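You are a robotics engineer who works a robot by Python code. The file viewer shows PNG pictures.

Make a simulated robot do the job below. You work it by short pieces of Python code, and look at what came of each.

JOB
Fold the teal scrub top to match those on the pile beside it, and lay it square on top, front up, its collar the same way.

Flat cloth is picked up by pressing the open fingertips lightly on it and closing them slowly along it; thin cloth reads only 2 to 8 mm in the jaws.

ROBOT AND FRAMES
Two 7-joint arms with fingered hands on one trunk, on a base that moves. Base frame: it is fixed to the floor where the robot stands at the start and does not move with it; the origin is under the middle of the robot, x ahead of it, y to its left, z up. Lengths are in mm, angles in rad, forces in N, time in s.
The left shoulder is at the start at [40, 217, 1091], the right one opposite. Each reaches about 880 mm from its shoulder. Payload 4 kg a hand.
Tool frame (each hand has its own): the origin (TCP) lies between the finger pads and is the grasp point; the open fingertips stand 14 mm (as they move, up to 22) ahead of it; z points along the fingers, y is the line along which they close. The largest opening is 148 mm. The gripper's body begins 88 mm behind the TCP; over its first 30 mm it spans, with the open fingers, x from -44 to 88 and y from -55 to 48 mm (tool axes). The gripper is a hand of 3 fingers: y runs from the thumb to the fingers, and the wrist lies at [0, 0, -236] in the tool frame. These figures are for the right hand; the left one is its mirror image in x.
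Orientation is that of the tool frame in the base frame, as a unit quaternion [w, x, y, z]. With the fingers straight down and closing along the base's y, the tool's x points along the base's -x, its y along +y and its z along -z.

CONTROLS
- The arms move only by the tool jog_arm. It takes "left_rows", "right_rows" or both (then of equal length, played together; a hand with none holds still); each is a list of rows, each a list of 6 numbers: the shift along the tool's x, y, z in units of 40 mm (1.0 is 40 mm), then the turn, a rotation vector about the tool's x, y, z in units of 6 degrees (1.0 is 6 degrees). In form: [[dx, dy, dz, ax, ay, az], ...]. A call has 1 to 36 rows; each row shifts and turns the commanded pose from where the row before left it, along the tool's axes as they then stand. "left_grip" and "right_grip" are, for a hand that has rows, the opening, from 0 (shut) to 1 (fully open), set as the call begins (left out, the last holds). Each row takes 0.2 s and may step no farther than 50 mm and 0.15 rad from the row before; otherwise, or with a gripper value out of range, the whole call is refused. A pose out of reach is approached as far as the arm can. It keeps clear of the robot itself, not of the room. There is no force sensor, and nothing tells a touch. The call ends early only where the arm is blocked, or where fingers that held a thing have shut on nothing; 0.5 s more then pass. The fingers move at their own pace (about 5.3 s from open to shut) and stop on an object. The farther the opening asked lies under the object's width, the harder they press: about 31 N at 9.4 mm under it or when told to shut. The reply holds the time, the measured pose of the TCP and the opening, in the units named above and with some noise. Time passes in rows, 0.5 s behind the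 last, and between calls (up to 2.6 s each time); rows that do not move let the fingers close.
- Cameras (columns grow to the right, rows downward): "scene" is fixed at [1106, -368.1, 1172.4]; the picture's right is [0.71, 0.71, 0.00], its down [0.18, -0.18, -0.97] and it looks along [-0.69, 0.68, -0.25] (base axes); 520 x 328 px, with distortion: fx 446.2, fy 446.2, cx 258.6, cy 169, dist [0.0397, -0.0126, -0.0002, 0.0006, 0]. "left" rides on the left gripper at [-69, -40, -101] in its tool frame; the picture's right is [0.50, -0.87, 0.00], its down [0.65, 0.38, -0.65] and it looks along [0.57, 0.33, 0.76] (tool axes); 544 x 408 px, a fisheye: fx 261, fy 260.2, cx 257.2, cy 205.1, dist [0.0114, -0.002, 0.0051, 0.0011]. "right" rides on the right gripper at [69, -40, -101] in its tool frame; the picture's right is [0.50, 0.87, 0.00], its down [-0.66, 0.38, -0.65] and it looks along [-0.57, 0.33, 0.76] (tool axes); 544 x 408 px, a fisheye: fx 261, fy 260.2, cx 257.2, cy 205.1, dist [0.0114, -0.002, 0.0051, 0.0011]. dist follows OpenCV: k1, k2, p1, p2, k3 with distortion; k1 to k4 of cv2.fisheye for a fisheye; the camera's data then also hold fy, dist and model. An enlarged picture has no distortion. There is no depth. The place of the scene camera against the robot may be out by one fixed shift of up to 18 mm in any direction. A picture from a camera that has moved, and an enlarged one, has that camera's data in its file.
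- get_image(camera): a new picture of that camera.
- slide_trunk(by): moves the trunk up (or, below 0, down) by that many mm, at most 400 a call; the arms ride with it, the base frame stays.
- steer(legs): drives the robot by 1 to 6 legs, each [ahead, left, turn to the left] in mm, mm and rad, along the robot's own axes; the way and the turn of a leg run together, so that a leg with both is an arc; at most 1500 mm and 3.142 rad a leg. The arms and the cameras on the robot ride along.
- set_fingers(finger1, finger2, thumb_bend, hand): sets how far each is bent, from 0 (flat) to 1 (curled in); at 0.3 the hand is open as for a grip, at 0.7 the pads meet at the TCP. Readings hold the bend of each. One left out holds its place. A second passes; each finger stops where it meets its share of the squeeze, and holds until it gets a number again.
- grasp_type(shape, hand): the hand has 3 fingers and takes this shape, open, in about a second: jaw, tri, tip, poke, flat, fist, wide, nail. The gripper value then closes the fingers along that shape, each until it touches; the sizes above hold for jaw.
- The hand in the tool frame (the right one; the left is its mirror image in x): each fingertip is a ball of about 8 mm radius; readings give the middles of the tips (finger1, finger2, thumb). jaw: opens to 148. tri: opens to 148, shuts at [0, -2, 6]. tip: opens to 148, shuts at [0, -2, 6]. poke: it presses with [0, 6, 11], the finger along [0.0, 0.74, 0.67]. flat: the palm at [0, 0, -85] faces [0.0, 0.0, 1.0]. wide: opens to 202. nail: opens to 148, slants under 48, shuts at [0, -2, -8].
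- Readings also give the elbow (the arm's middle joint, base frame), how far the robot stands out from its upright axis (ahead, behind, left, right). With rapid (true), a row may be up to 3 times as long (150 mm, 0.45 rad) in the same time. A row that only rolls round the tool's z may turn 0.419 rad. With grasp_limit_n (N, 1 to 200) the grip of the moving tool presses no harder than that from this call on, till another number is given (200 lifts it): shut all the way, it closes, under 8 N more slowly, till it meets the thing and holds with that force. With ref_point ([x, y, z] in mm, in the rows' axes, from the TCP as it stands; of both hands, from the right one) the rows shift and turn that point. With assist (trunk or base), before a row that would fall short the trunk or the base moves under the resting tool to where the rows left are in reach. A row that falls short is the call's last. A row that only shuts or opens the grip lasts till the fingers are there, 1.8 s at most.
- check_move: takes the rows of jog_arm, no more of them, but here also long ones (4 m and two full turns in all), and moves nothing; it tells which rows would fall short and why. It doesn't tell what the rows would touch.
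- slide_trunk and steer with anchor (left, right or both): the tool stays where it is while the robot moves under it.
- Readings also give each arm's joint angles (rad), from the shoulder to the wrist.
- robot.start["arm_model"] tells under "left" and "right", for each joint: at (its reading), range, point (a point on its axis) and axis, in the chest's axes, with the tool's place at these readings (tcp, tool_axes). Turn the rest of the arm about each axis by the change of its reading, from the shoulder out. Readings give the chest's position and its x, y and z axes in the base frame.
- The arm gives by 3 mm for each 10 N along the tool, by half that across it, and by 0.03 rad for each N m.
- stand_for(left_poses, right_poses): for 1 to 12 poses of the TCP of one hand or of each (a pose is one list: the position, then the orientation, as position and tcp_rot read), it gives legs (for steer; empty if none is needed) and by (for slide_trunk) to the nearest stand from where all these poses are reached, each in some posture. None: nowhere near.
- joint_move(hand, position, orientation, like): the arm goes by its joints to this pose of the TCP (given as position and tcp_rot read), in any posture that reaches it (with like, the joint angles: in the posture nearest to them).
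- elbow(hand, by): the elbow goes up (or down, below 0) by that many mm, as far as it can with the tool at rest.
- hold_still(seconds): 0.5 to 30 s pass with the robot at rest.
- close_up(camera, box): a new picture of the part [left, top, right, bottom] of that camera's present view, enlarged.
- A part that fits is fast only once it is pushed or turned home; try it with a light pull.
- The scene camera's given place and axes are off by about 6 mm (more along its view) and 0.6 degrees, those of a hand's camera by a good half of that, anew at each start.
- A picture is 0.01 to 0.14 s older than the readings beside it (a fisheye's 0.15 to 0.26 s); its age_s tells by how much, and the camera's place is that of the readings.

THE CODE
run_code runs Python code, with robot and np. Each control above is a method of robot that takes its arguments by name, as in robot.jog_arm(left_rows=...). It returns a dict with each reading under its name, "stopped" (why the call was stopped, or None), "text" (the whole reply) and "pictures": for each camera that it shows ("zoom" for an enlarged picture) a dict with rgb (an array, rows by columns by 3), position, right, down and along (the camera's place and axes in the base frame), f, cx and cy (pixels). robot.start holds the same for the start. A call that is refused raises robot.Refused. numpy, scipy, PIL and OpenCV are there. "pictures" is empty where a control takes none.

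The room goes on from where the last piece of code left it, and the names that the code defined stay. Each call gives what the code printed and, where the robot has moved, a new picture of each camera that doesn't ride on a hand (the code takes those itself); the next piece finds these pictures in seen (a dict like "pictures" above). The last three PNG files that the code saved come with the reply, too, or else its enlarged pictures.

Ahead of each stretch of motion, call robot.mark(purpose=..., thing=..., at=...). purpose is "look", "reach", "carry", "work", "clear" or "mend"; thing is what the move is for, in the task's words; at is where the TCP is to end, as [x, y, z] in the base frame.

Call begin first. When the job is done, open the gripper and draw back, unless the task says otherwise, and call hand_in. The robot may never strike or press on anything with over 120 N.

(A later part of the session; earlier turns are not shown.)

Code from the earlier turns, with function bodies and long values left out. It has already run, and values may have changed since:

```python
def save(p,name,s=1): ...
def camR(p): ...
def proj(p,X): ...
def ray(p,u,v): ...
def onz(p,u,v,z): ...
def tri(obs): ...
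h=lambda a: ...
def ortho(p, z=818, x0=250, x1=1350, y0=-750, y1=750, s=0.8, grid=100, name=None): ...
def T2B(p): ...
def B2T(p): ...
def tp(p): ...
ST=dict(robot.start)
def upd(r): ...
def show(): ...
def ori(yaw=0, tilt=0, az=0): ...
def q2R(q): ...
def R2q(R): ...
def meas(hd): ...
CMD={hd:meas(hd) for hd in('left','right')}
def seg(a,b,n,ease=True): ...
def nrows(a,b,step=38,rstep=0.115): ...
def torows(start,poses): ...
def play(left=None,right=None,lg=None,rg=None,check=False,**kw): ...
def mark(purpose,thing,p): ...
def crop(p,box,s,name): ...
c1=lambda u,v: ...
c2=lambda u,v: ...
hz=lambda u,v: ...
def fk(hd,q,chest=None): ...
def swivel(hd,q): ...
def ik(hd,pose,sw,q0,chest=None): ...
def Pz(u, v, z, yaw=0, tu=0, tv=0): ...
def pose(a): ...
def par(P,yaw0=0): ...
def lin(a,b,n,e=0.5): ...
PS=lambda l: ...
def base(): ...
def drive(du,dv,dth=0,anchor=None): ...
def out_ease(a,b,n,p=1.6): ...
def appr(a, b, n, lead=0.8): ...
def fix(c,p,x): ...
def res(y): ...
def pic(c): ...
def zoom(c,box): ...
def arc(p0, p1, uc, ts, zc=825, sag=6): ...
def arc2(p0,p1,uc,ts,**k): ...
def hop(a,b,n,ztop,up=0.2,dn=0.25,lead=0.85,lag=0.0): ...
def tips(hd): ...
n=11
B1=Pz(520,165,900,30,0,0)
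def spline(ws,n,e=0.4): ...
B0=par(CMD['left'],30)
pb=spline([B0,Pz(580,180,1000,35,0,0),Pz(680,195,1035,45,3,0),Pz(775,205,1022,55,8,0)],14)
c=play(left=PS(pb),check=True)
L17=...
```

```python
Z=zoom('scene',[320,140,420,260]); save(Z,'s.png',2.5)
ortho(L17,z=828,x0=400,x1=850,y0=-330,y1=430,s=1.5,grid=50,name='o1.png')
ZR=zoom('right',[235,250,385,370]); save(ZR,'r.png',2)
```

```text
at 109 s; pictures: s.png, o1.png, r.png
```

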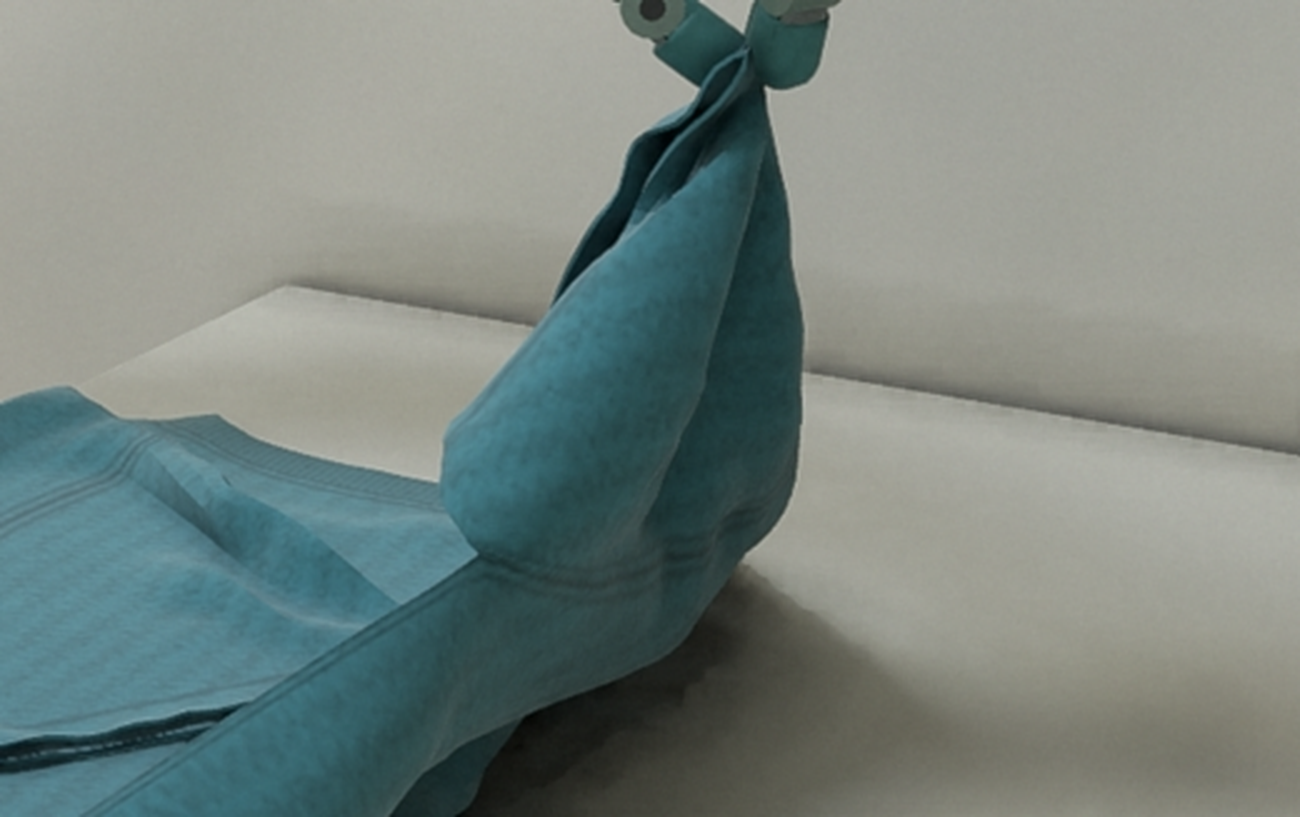

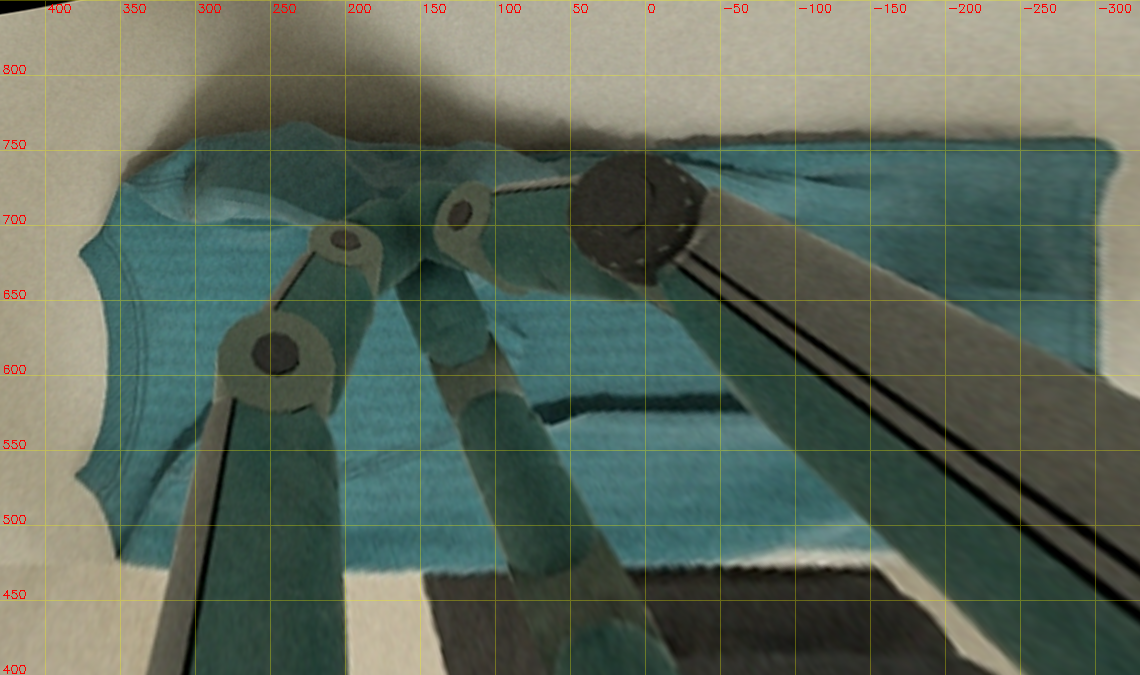

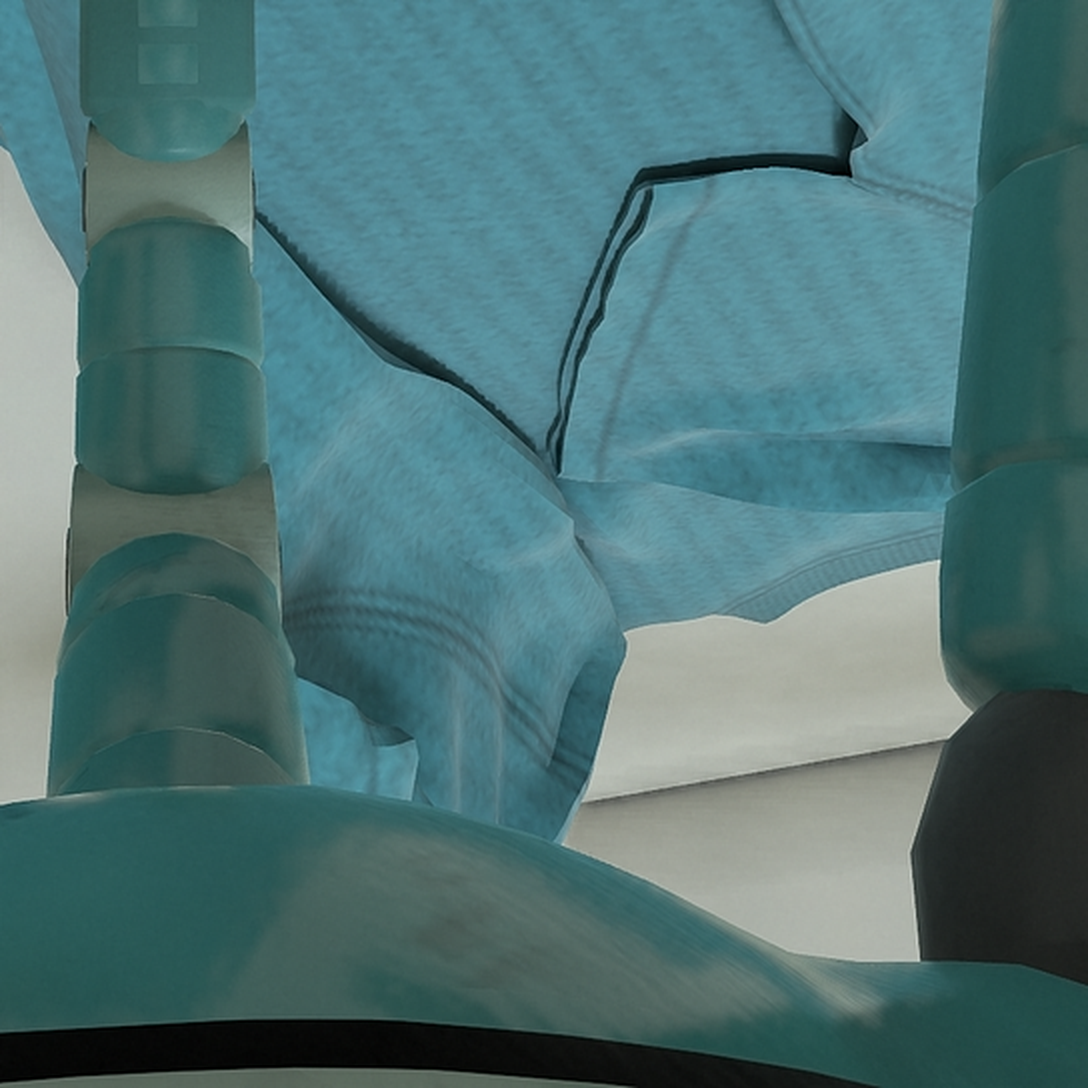

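```python
B0=par(CMD['left'],55)
pb=lin(B0,Pz(868,205,990,130,16,0),13,0.4)
c=play(left=PS(pb),check=True)
if 'every row' in c['text']:
    r=play(left=PS(pb)); show()
    L17=pic('left'); save(L17,'l.png',2); save(zoom('scene',[265,130,490,310]),'s.png',2); R17=pic('right'); save(R17,'r.png',2)
```

```text
every row is in reach
left fingertips at the last pose, as now bent (base frame): [[815.0, 354.0, 981.0], [822.0, 342.0, 984.0], [824.0, 358.0, 985.0]]
left err [-0.3 -0.5  0.8] rot [ 0.2  0.1 -0.1]
t 113.3 base uv [ 194. -105.] head 0.0 out [710.0, 280.0, 470.0, 420.0] chest z 1090.8 stopped None
left [867.7 204.5 990.8] w 0.0 elbow [ 544.  295. 1147.] q [1.735, 0.614, -1.431, 1.068, -2.321, 1.934, 0.513]
right [ 609.9 -190.1  950.1] w 59.5 elbow [ 567. -466. 1152.] q [1.742, 0.476, -1.459, 1.998, -2.059, 2.07, 1.892]
at 114 s; pictures: scene, l.png, s.png, r.png
```

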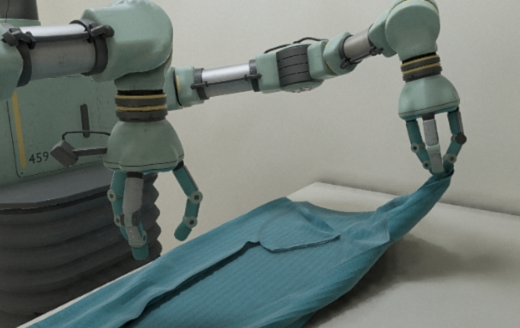

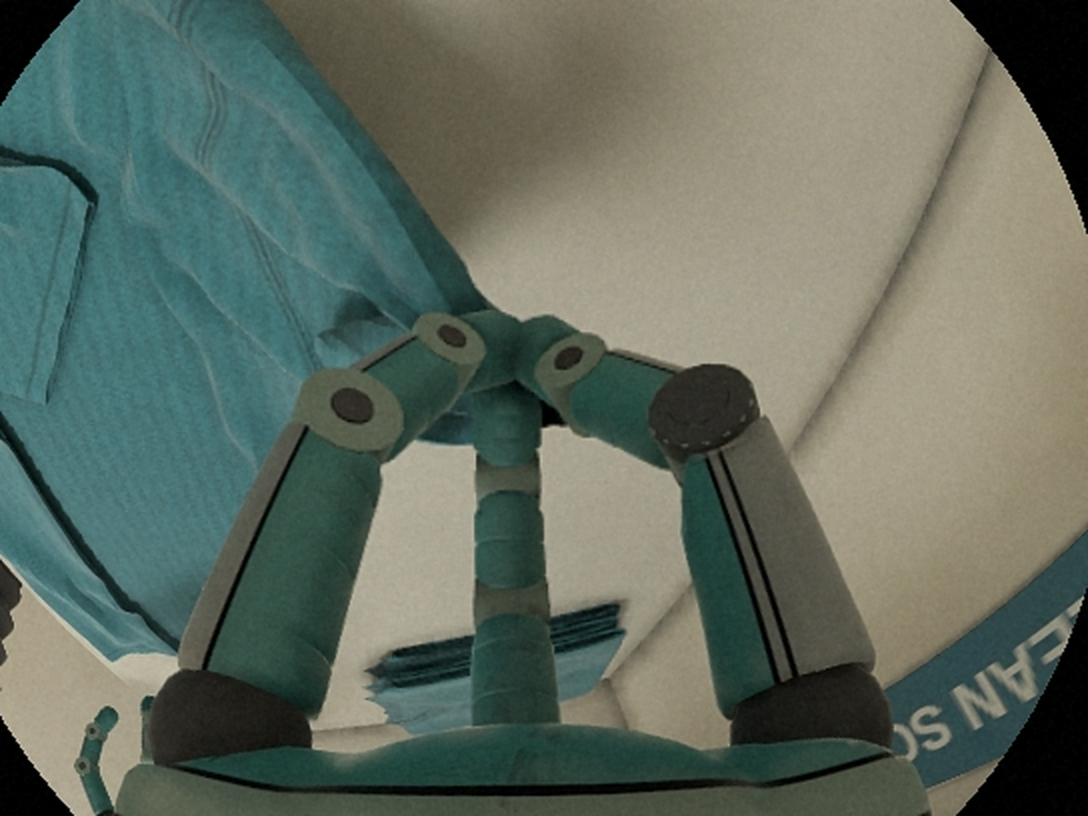

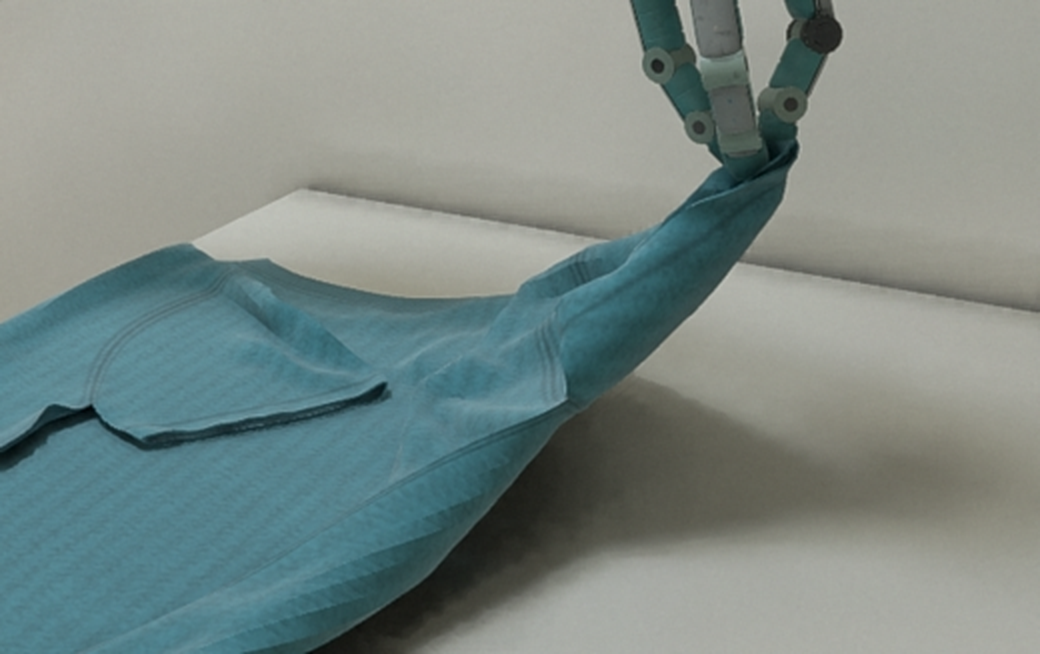

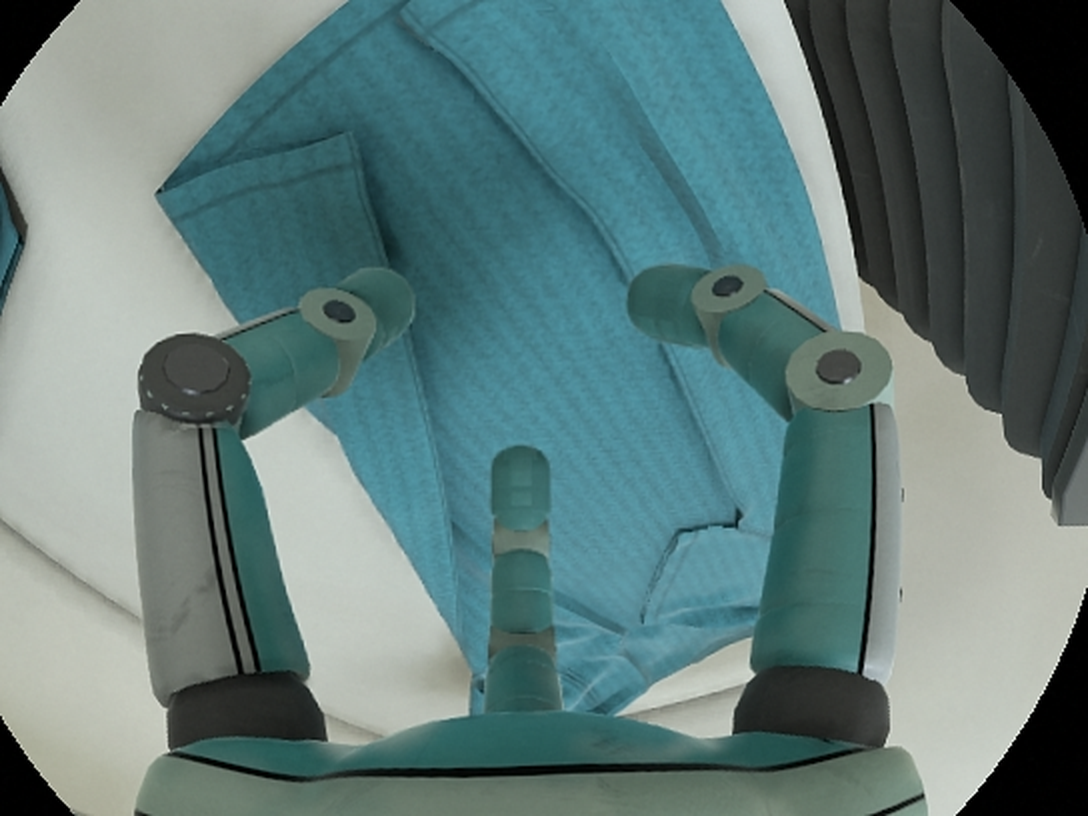

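```python
ZL=zoom('left',[110,70,300,240]); save(ZL,'l.png',2)
ZS1=zoom('scene',[355,160,470,255]); save(ZS1,'s.png',2.5)
print(tri([(L17,*hz(318,372)),(ZS1,(568+.5)/2.5-.5,(600+.5)/2.5-.5)]))
ortho(pic('scene'),z=824,x0=400,x1=900,y0=-330,y1=430,s=1.5,grid=50,name='o1.png')
```

```text
(array([824.17657748, 142.42328905, 896.57274237]), [array([ 9.8, -3.4]), array([-19.2,  -6.5])])
at 119 s; pictures: l.png, s.png, o1.png
```

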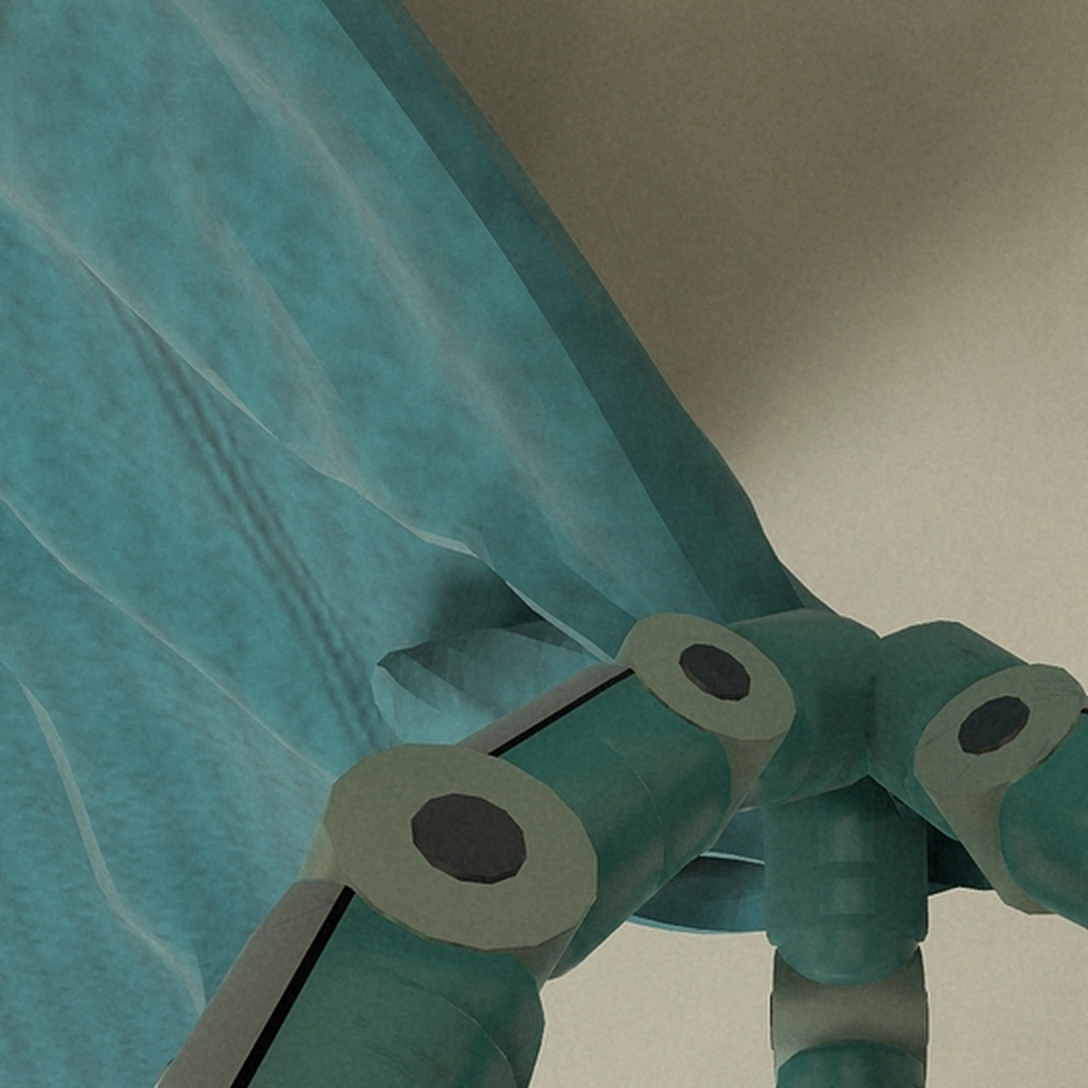

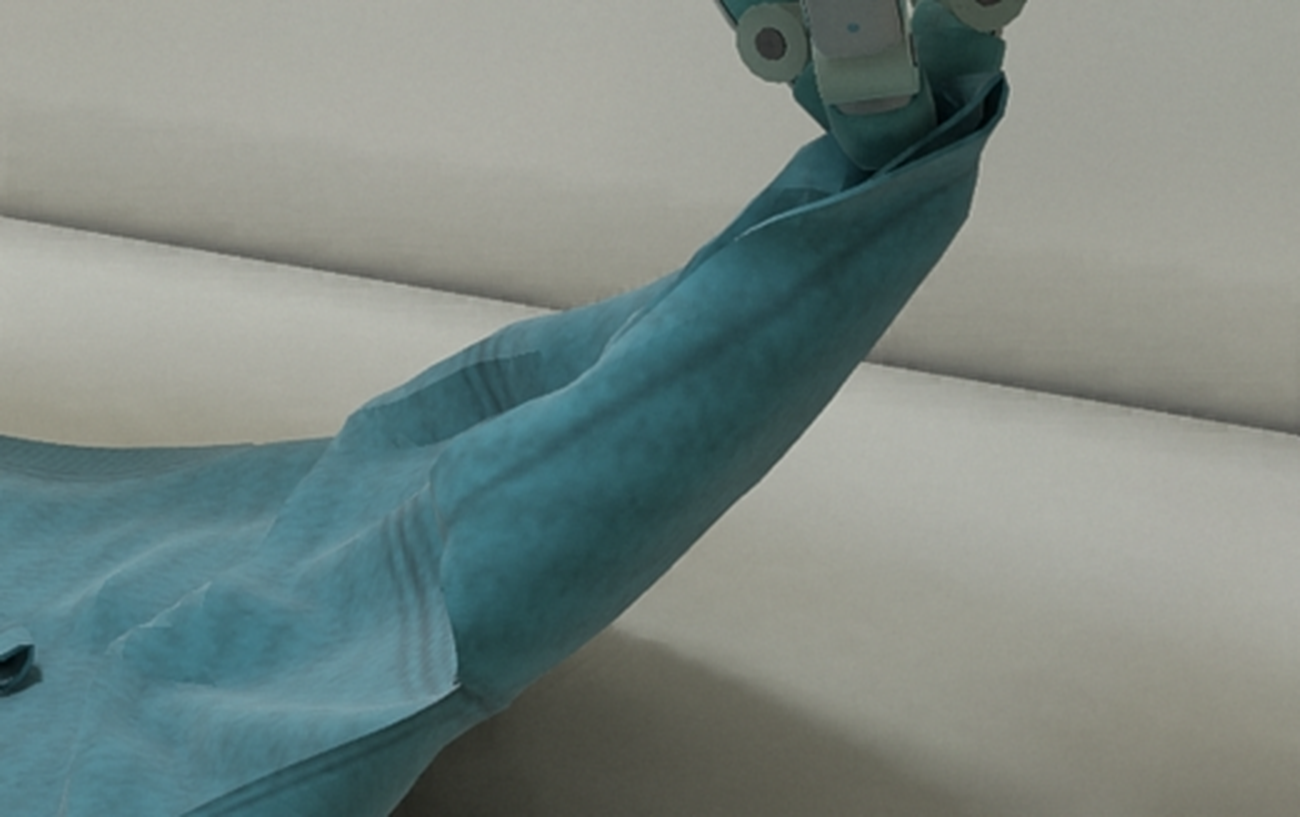

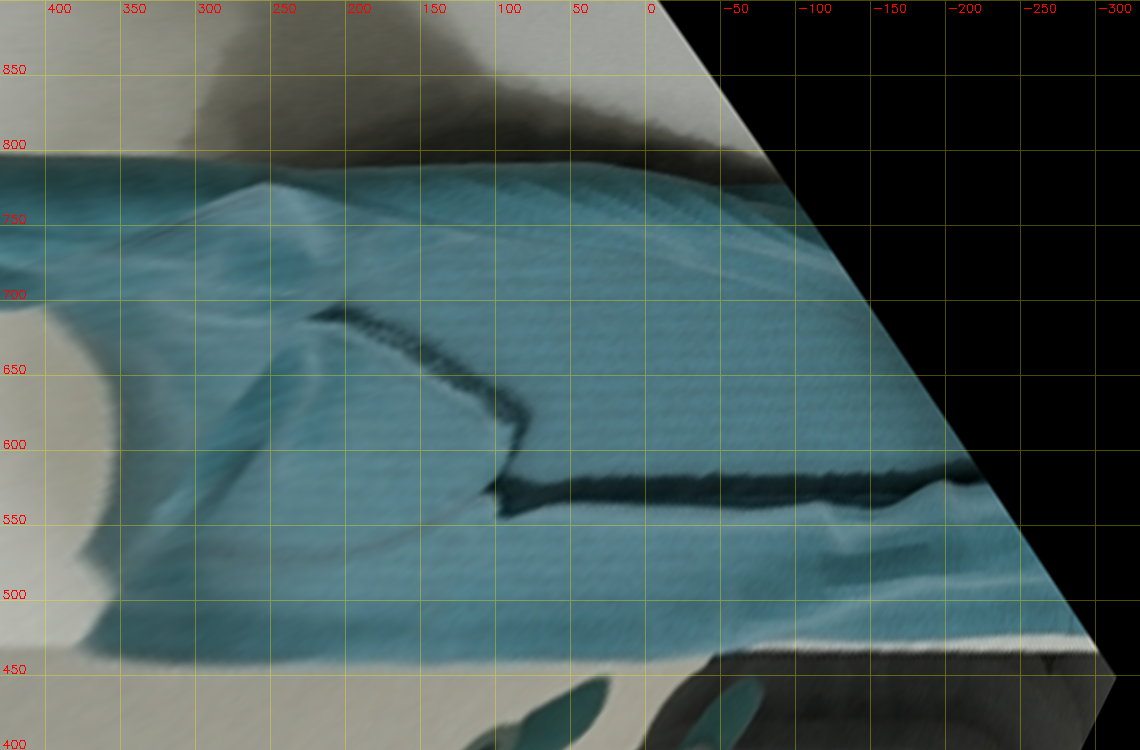

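```python
h25=lambda u,v:((u+.5)/2.5-.5,(v+.5)/2.5-.5)
print('corner',tri([(ZL,*hz(378,668)),(ZS1,*h25(435,465))]))
print(proj(R17,[800,135,925]))
ZR=zoom('right',[205,295,305,375]); save(ZR,'r.png',2)
for t in np.arange(640,800,20):
    X=np.array(ZS1['position'])+t*ray(ZS1,*h25(435,465)); print(X.round(),(proj(ZL,X)*2).round(),(proj(ZR,X)*2).round())
print('pit')
for t in np.arange(680,800,20):
    X=np.array(ZS1['position'])+t*ray(ZS1,*h25(458,685)); print(X.round(),(proj(ZL,X)*2).round(),(proj(ZR,X)*2).round())
```

```text
corner (array([809.21609079, 161.37157452, 908.84621663]), [array([-28.2,   8.9]), array([17.9,  5.6])])
[258.29898697 358.32113263]
[845.  22. 961.] [ 575. 1383.] [-146.  919.]
[839.  40. 955.] [ 543. 1315.] [-15. 887.]
[833.  58. 948.] [ 510. 1242.] [106. 857.]
[828.  76. 941.] [ 474. 1164.] [218. 830.]
[822.  94. 935.] [ 435. 1079.] [322. 805.]
[816. 112. 928.] [393. 988.] [418. 781.]
[810. 130. 922.] [348. 888.] [508. 759.]
[805. 148. 915.] [298. 780.] [593. 738.]
pit
[843.  47. 914.] [ 546. 1126.] [ 44. 588.]
[838.  65. 907.] [ 517. 1050.] [149. 564.]
[832.  83. 899.] [486. 971.] [247. 543.]
[827. 100. 891.] [453. 886.] [338. 522.]
[821. 118. 884.] [419. 796.] [423. 503.]
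[816. 136. 876.] [381. 700.] [503. 486.]
at 121 s; pictures: r.png
```

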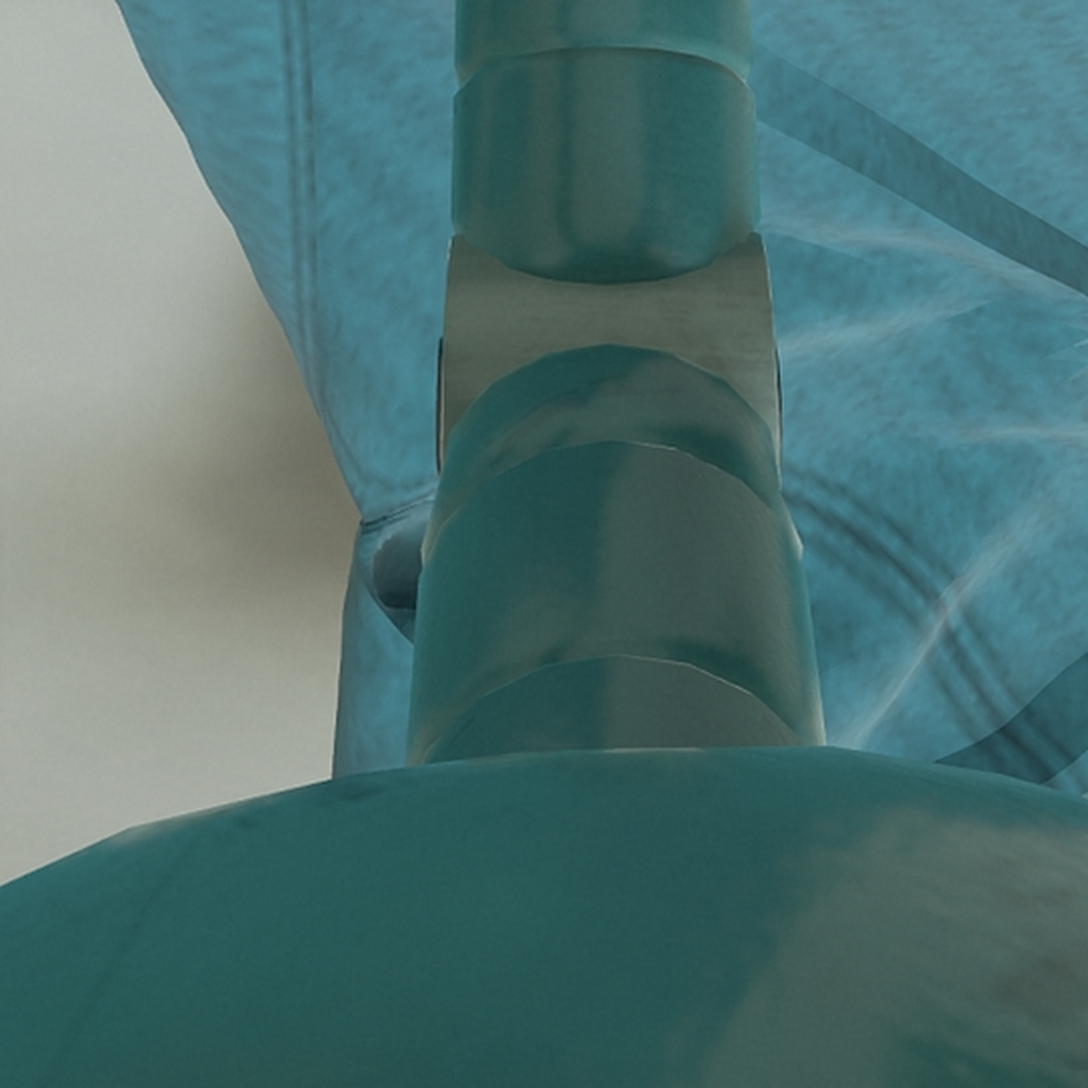

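```python
mark('work','scrub top: fold the far side in',[565,205,860])
B0=par(CMD['left'],130)
Ba=Pz(760,203,1032,105,10,0); B1=Pz(566,205,860,90,12,0)
pb=lin(B0,Ba,6,0.0)
for i,x in enumerate(pb): x[2]+=10*np.sin(np.pi*(i+1)/6)
pb[0]=B0+(pb[0]-B0)*0.6
q=lin(Ba,B1,13,0.3)
for x in q:
    t=(x[0]-Ba[0])/(B1[0]-Ba[0]); x[2]+=16*np.sin(np.pi*t**0.6)
pb+=q
c=play(left=PS(pb),check=True)
if 'every row' in c['text']:
    r=play(left=PS(pb)); show()
    L18=pic('left'); save(L18,'l.png',2); ZS1=zoom('scene',[215,180,420,300]); save(ZS1,'s.png',2); R18=pic('right')
    ortho(R18,z=828,x0=420,x1=850,y0=-330,y1=430,s=1.5,grid=50,name='o1.png')
```

```text
every row is in reach
left fingertips at the last pose, as now bent (base frame): [[520.0, 305.0, 852.0], [516.0, 291.0, 852.0], [528.0, 301.0, 855.0]]
left err [-1.1 -0.9  0.6] rot [-0.2 -0.1  0. ]
t 125.9 base uv [ 194. -105.] head 0.0 out [480.0, 280.0, 620.0, 420.0] chest z 1090.8 stopped None
left [564.9 204.1 860.6] w 0.0 elbow [ 374.  446. 1086.] q [1.515, 1.257, -1.497, 2.424, -2.339, 1.826, 0.593]
right [ 609.8 -189.8  950.1] w 59.5 elbow [ 567. -466. 1152.] q [1.74, 0.476, -1.461, 1.995, -2.059, 2.068, 1.888]
at 126 s; pictures: scene, l.png, s.png, o1.png
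```

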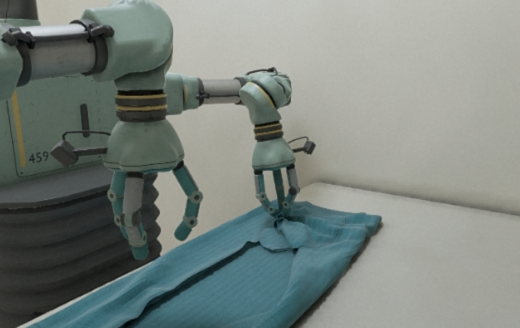

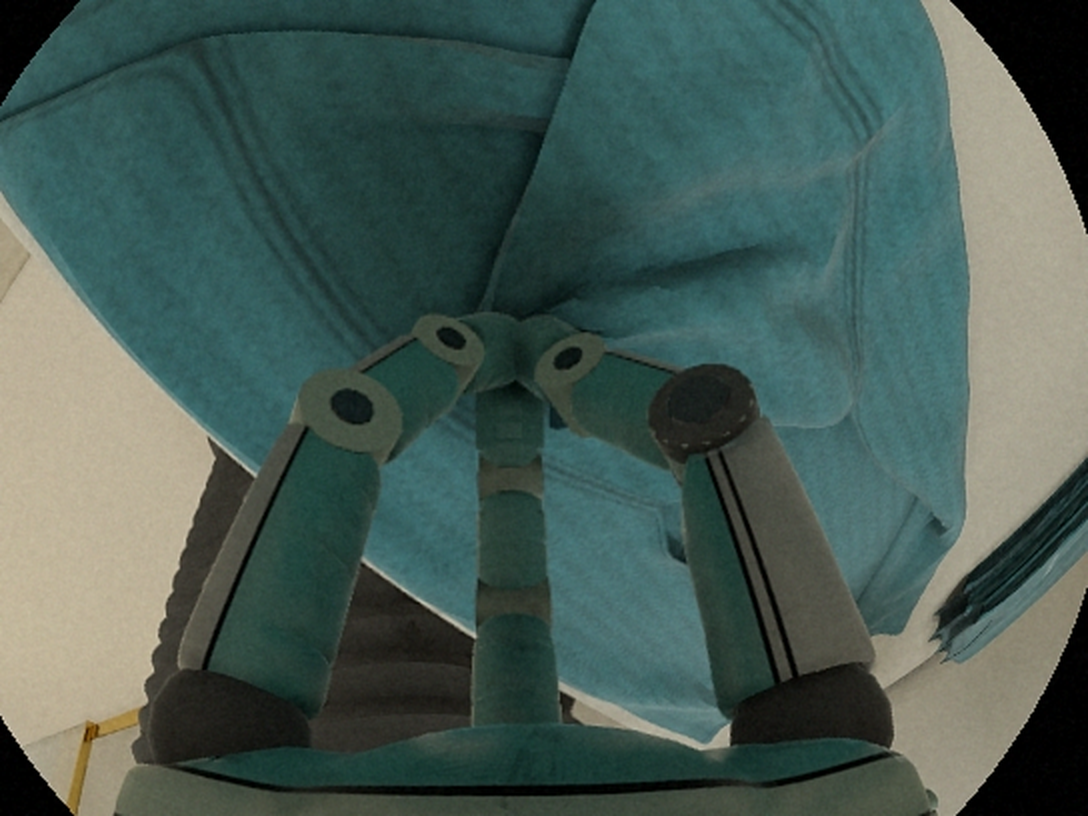

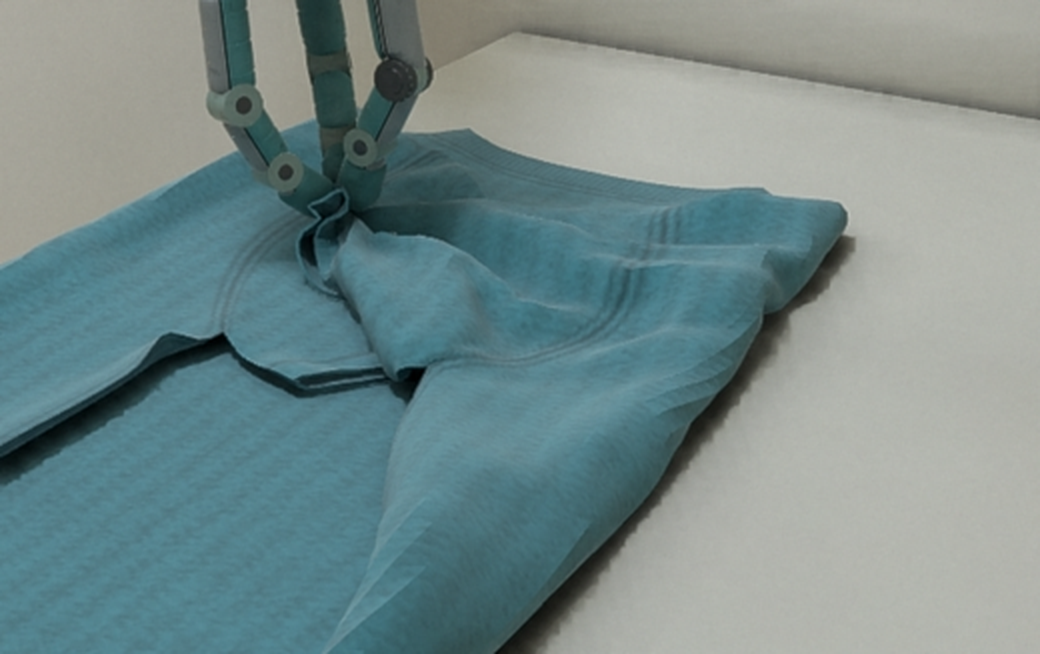

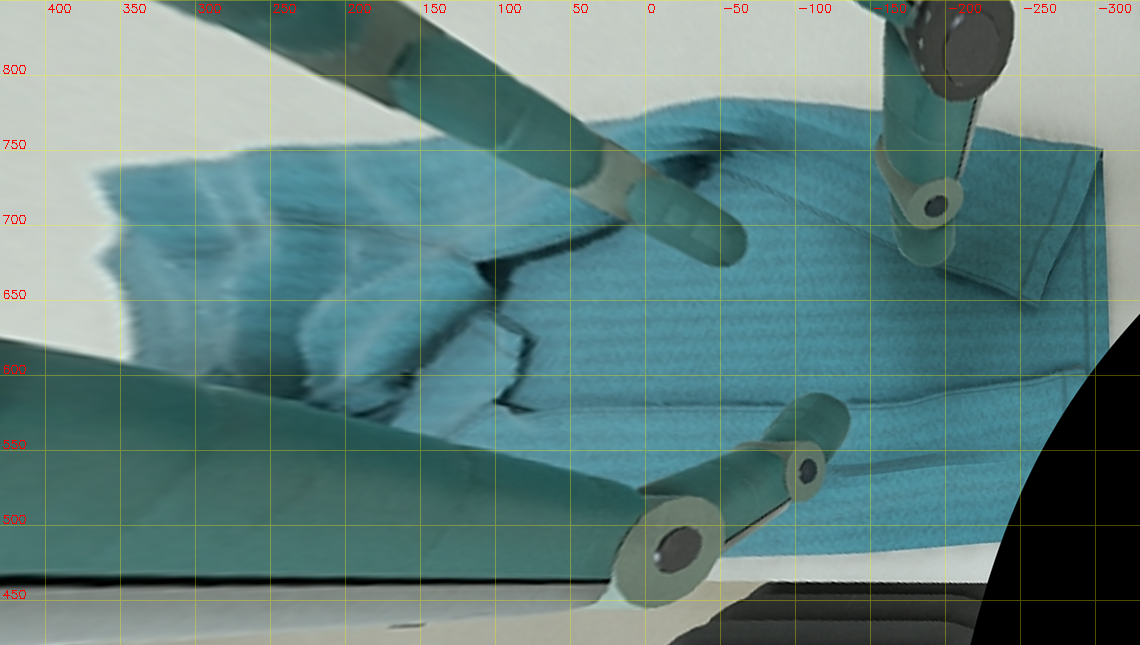

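```python
ZR=zoom('right',[150,150,350,310]); save(ZR,'r.png',2)
ZS2=zoom('scene',[200,225,370,328]); save(ZS2,'s.png',2)
ZL=zoom('left',[400,190,520,330]); save(ZL,'l.png',1.5)
```

```text
at 126 s; pictures: r.png, s.png, l.png
```

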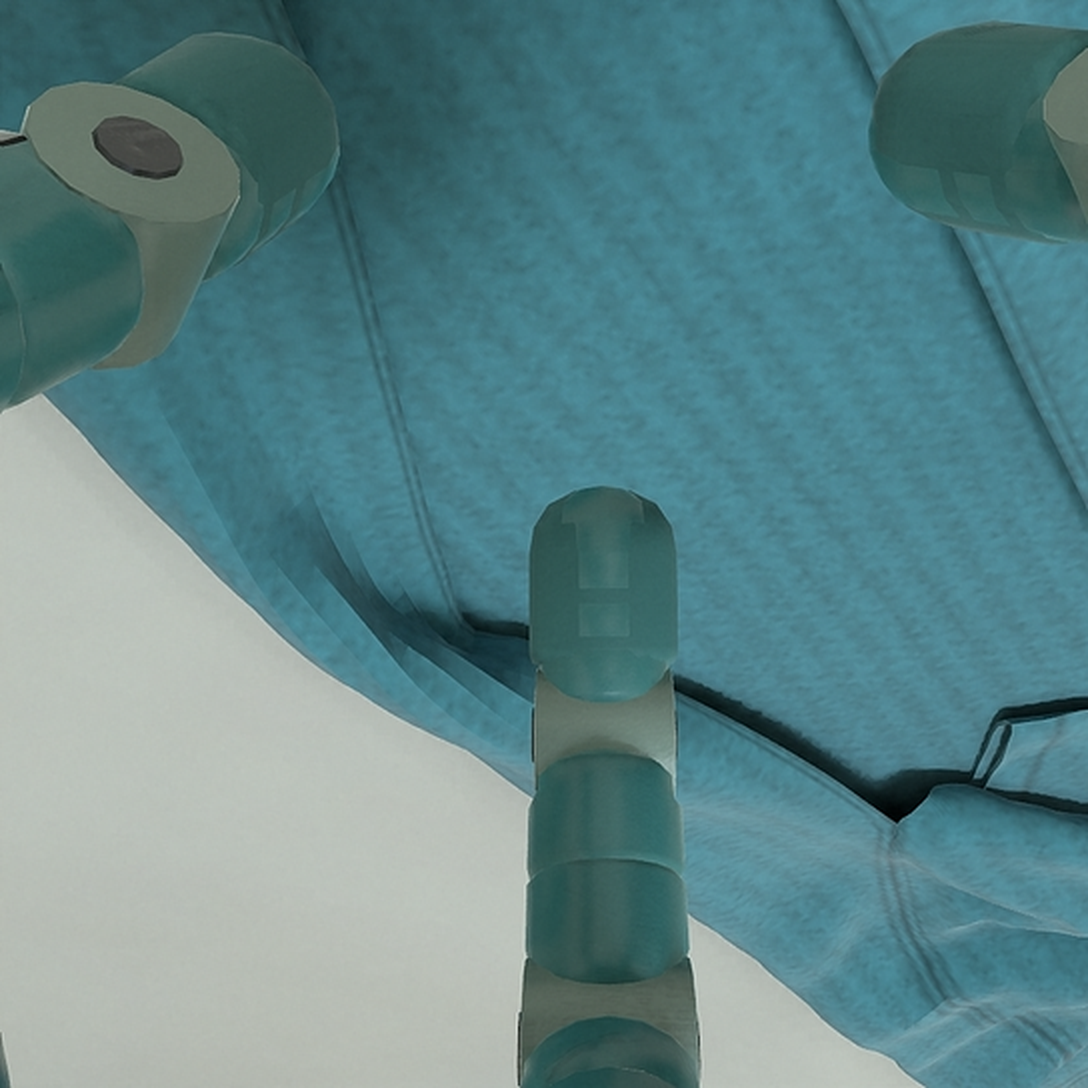

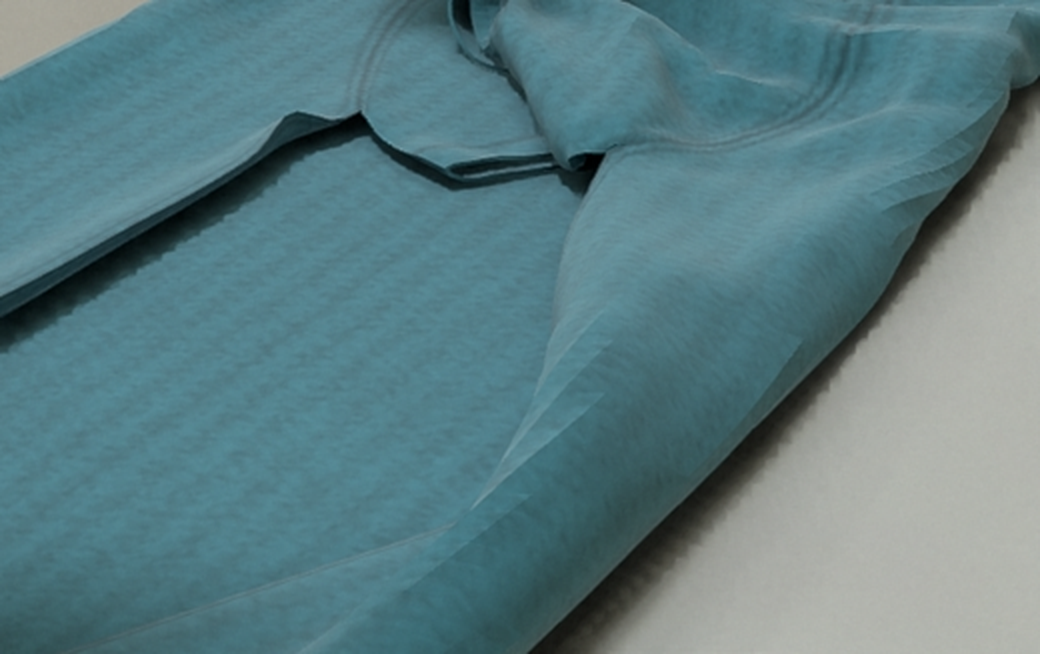

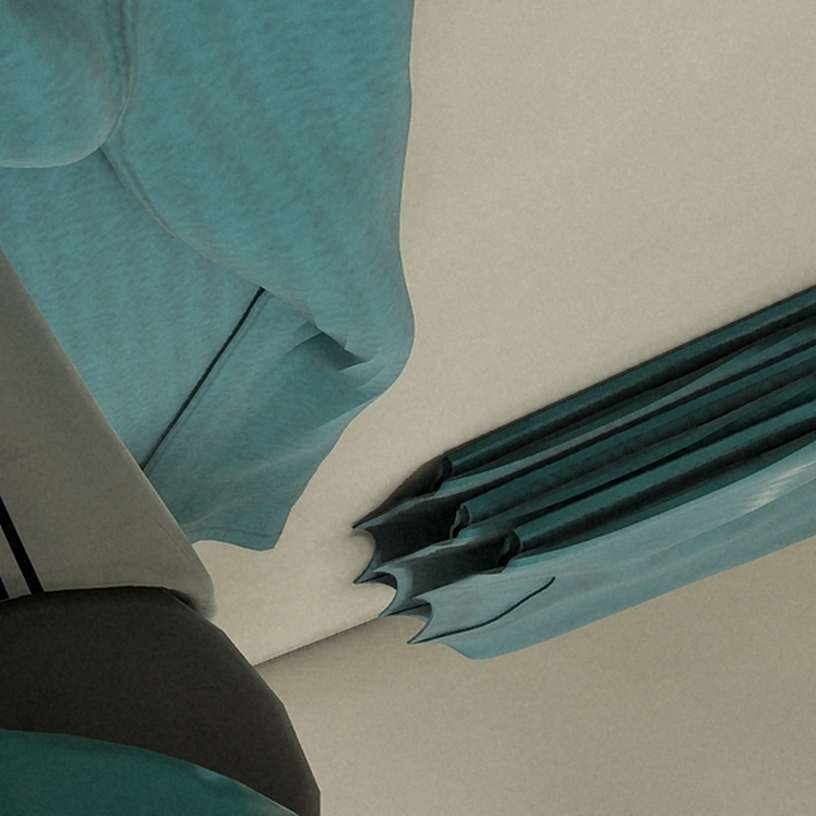

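```python
R18=pic('right'); save(R18,'r0.png',2)
mark('mend','scrub top: hem corner of the far flap',[681,-247,841])
A0=par(CMD['right'],30); A1=Pz(681,-247,850,-7,0,0)
pa=appr(A0,A1,9,0.8)
r=play(right=PS(pa),rg=0.22); print(tips('right'))
R19=pic('right'); save(R19,'r.png',2); ortho(R19,z=830,x0=560,x1=820,y0=-340,y1=0,s=3,grid=25,name='o1.png')
```

```text
right err [ 0.  -0.2  0.6] rot [ 0.3 -0.3  0. ]
[[ 662.7 -232.2  844.1]
 [ 703.8 -238.1  845.2]
 [ 679.4 -271.7  844.5]]
at 128 s; pictures: scene, r0.png, r.png, o1.png
```

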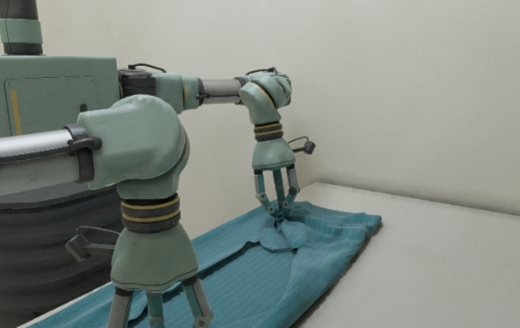

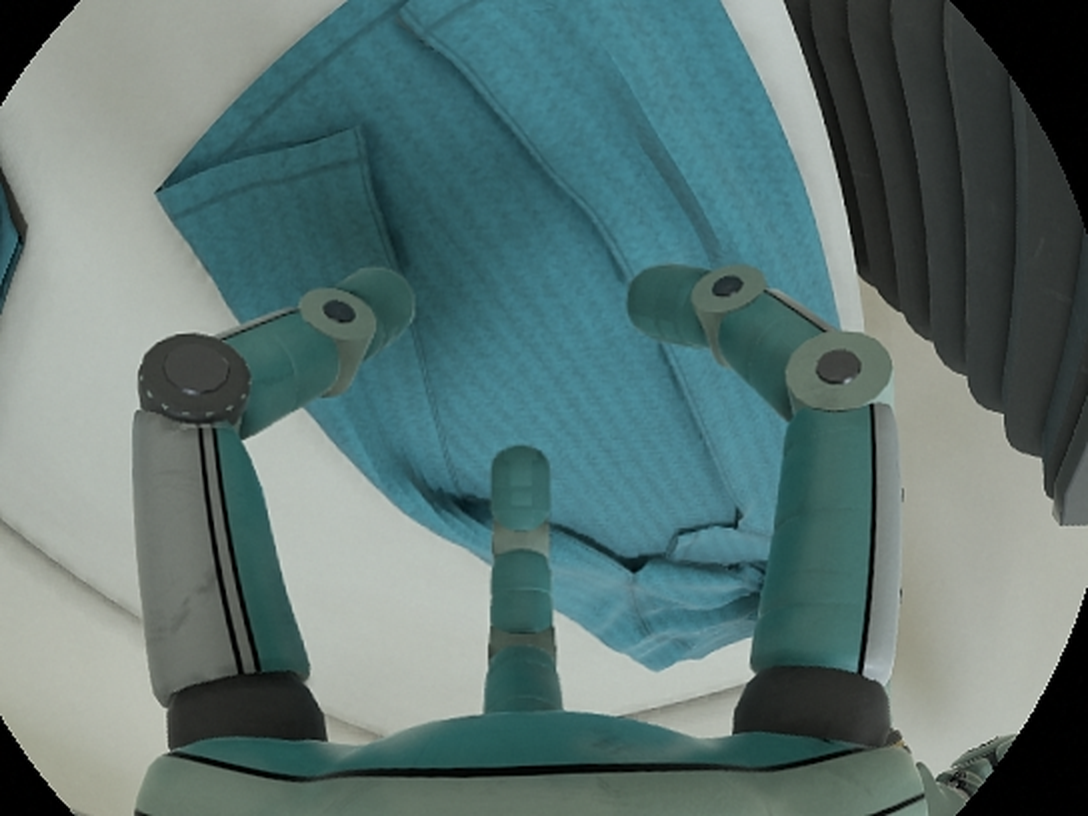

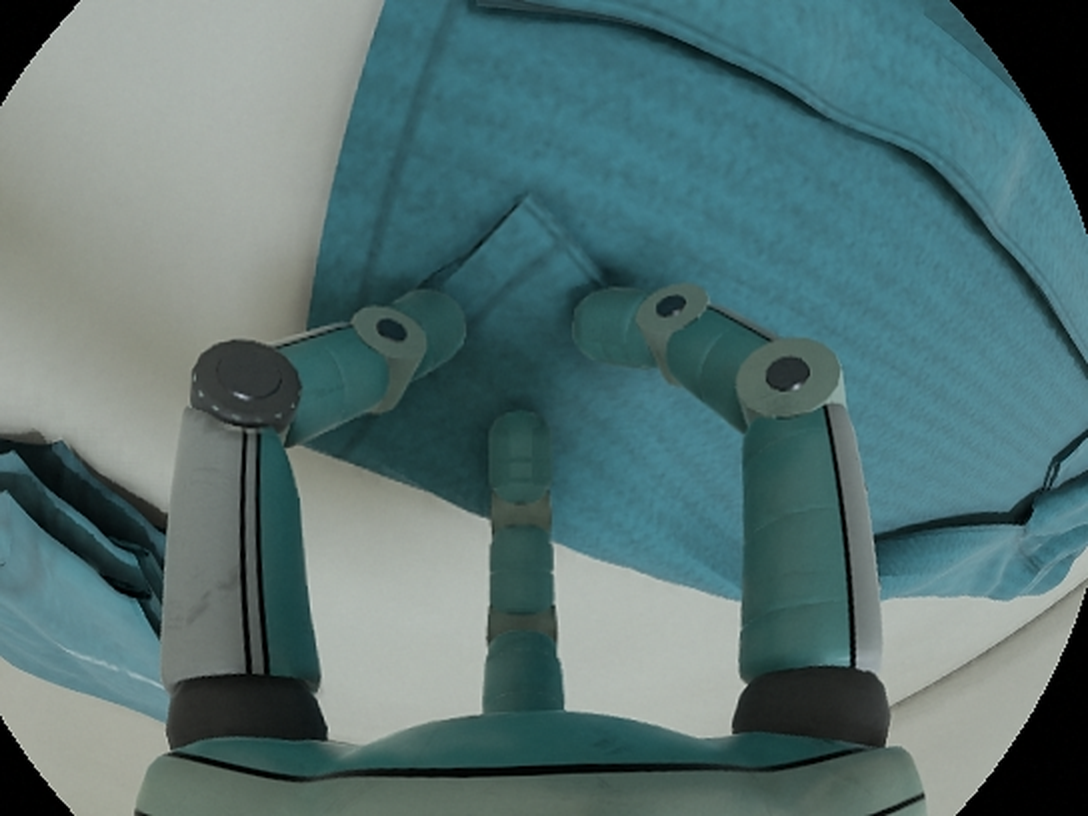

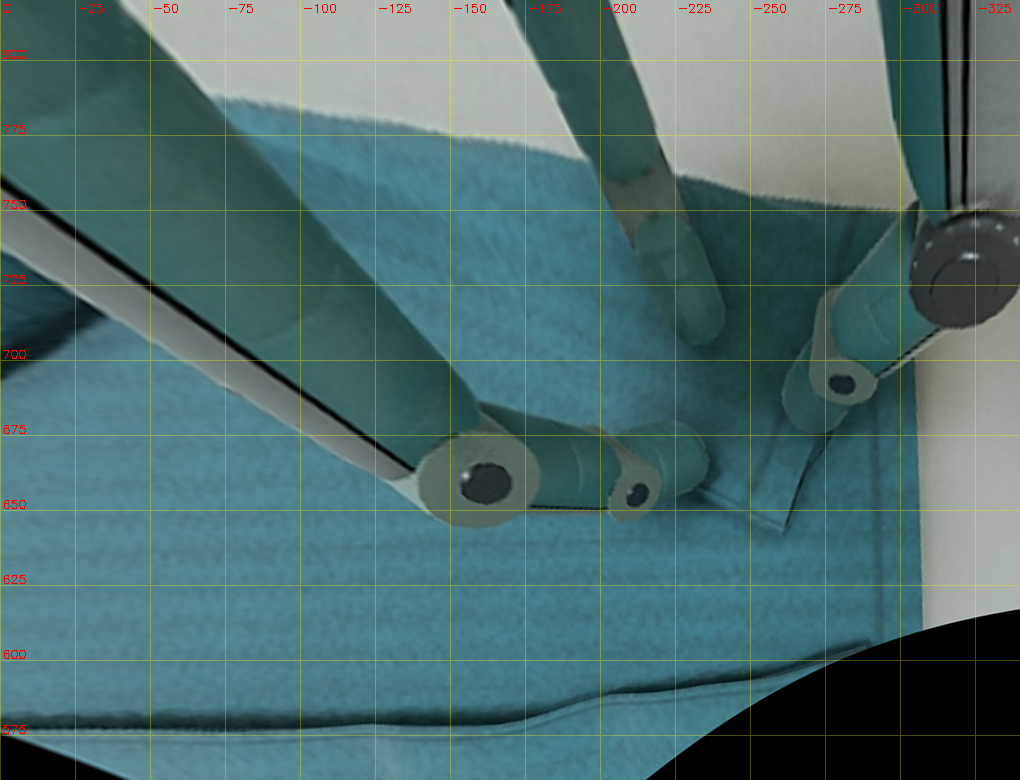

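```python
A0=par(CMD['right'],0); A1=Pz(680,-247,839.5,-7,0,0)
r=play(right=PS(lin(A0,A1,3,0.3)))
r=play(right=PS([A1]*2),rg=0); print(ST['right_width'])
A2=Pz(679,-254,853,-3,0,0)
r=play(right=PS(lin(A1,A2,3,0.3)))
R19=pic('right'); save(R19,'r.png',2); save(zoom('scene',[100,240,330,328]),'s.png',2)
```

```text
right err [0.  0.3 0.6] rot [ 0.2 -0.3  0. ]
right err [0.2 0.6 1.2] rot [ 0.3 -0.3  0. ]
0.0
right err [-0.1  0.  -0.1] rot [ 0.2 -0.3 -0.2]
at 134 s; pictures: scene, r.png, s.png
```

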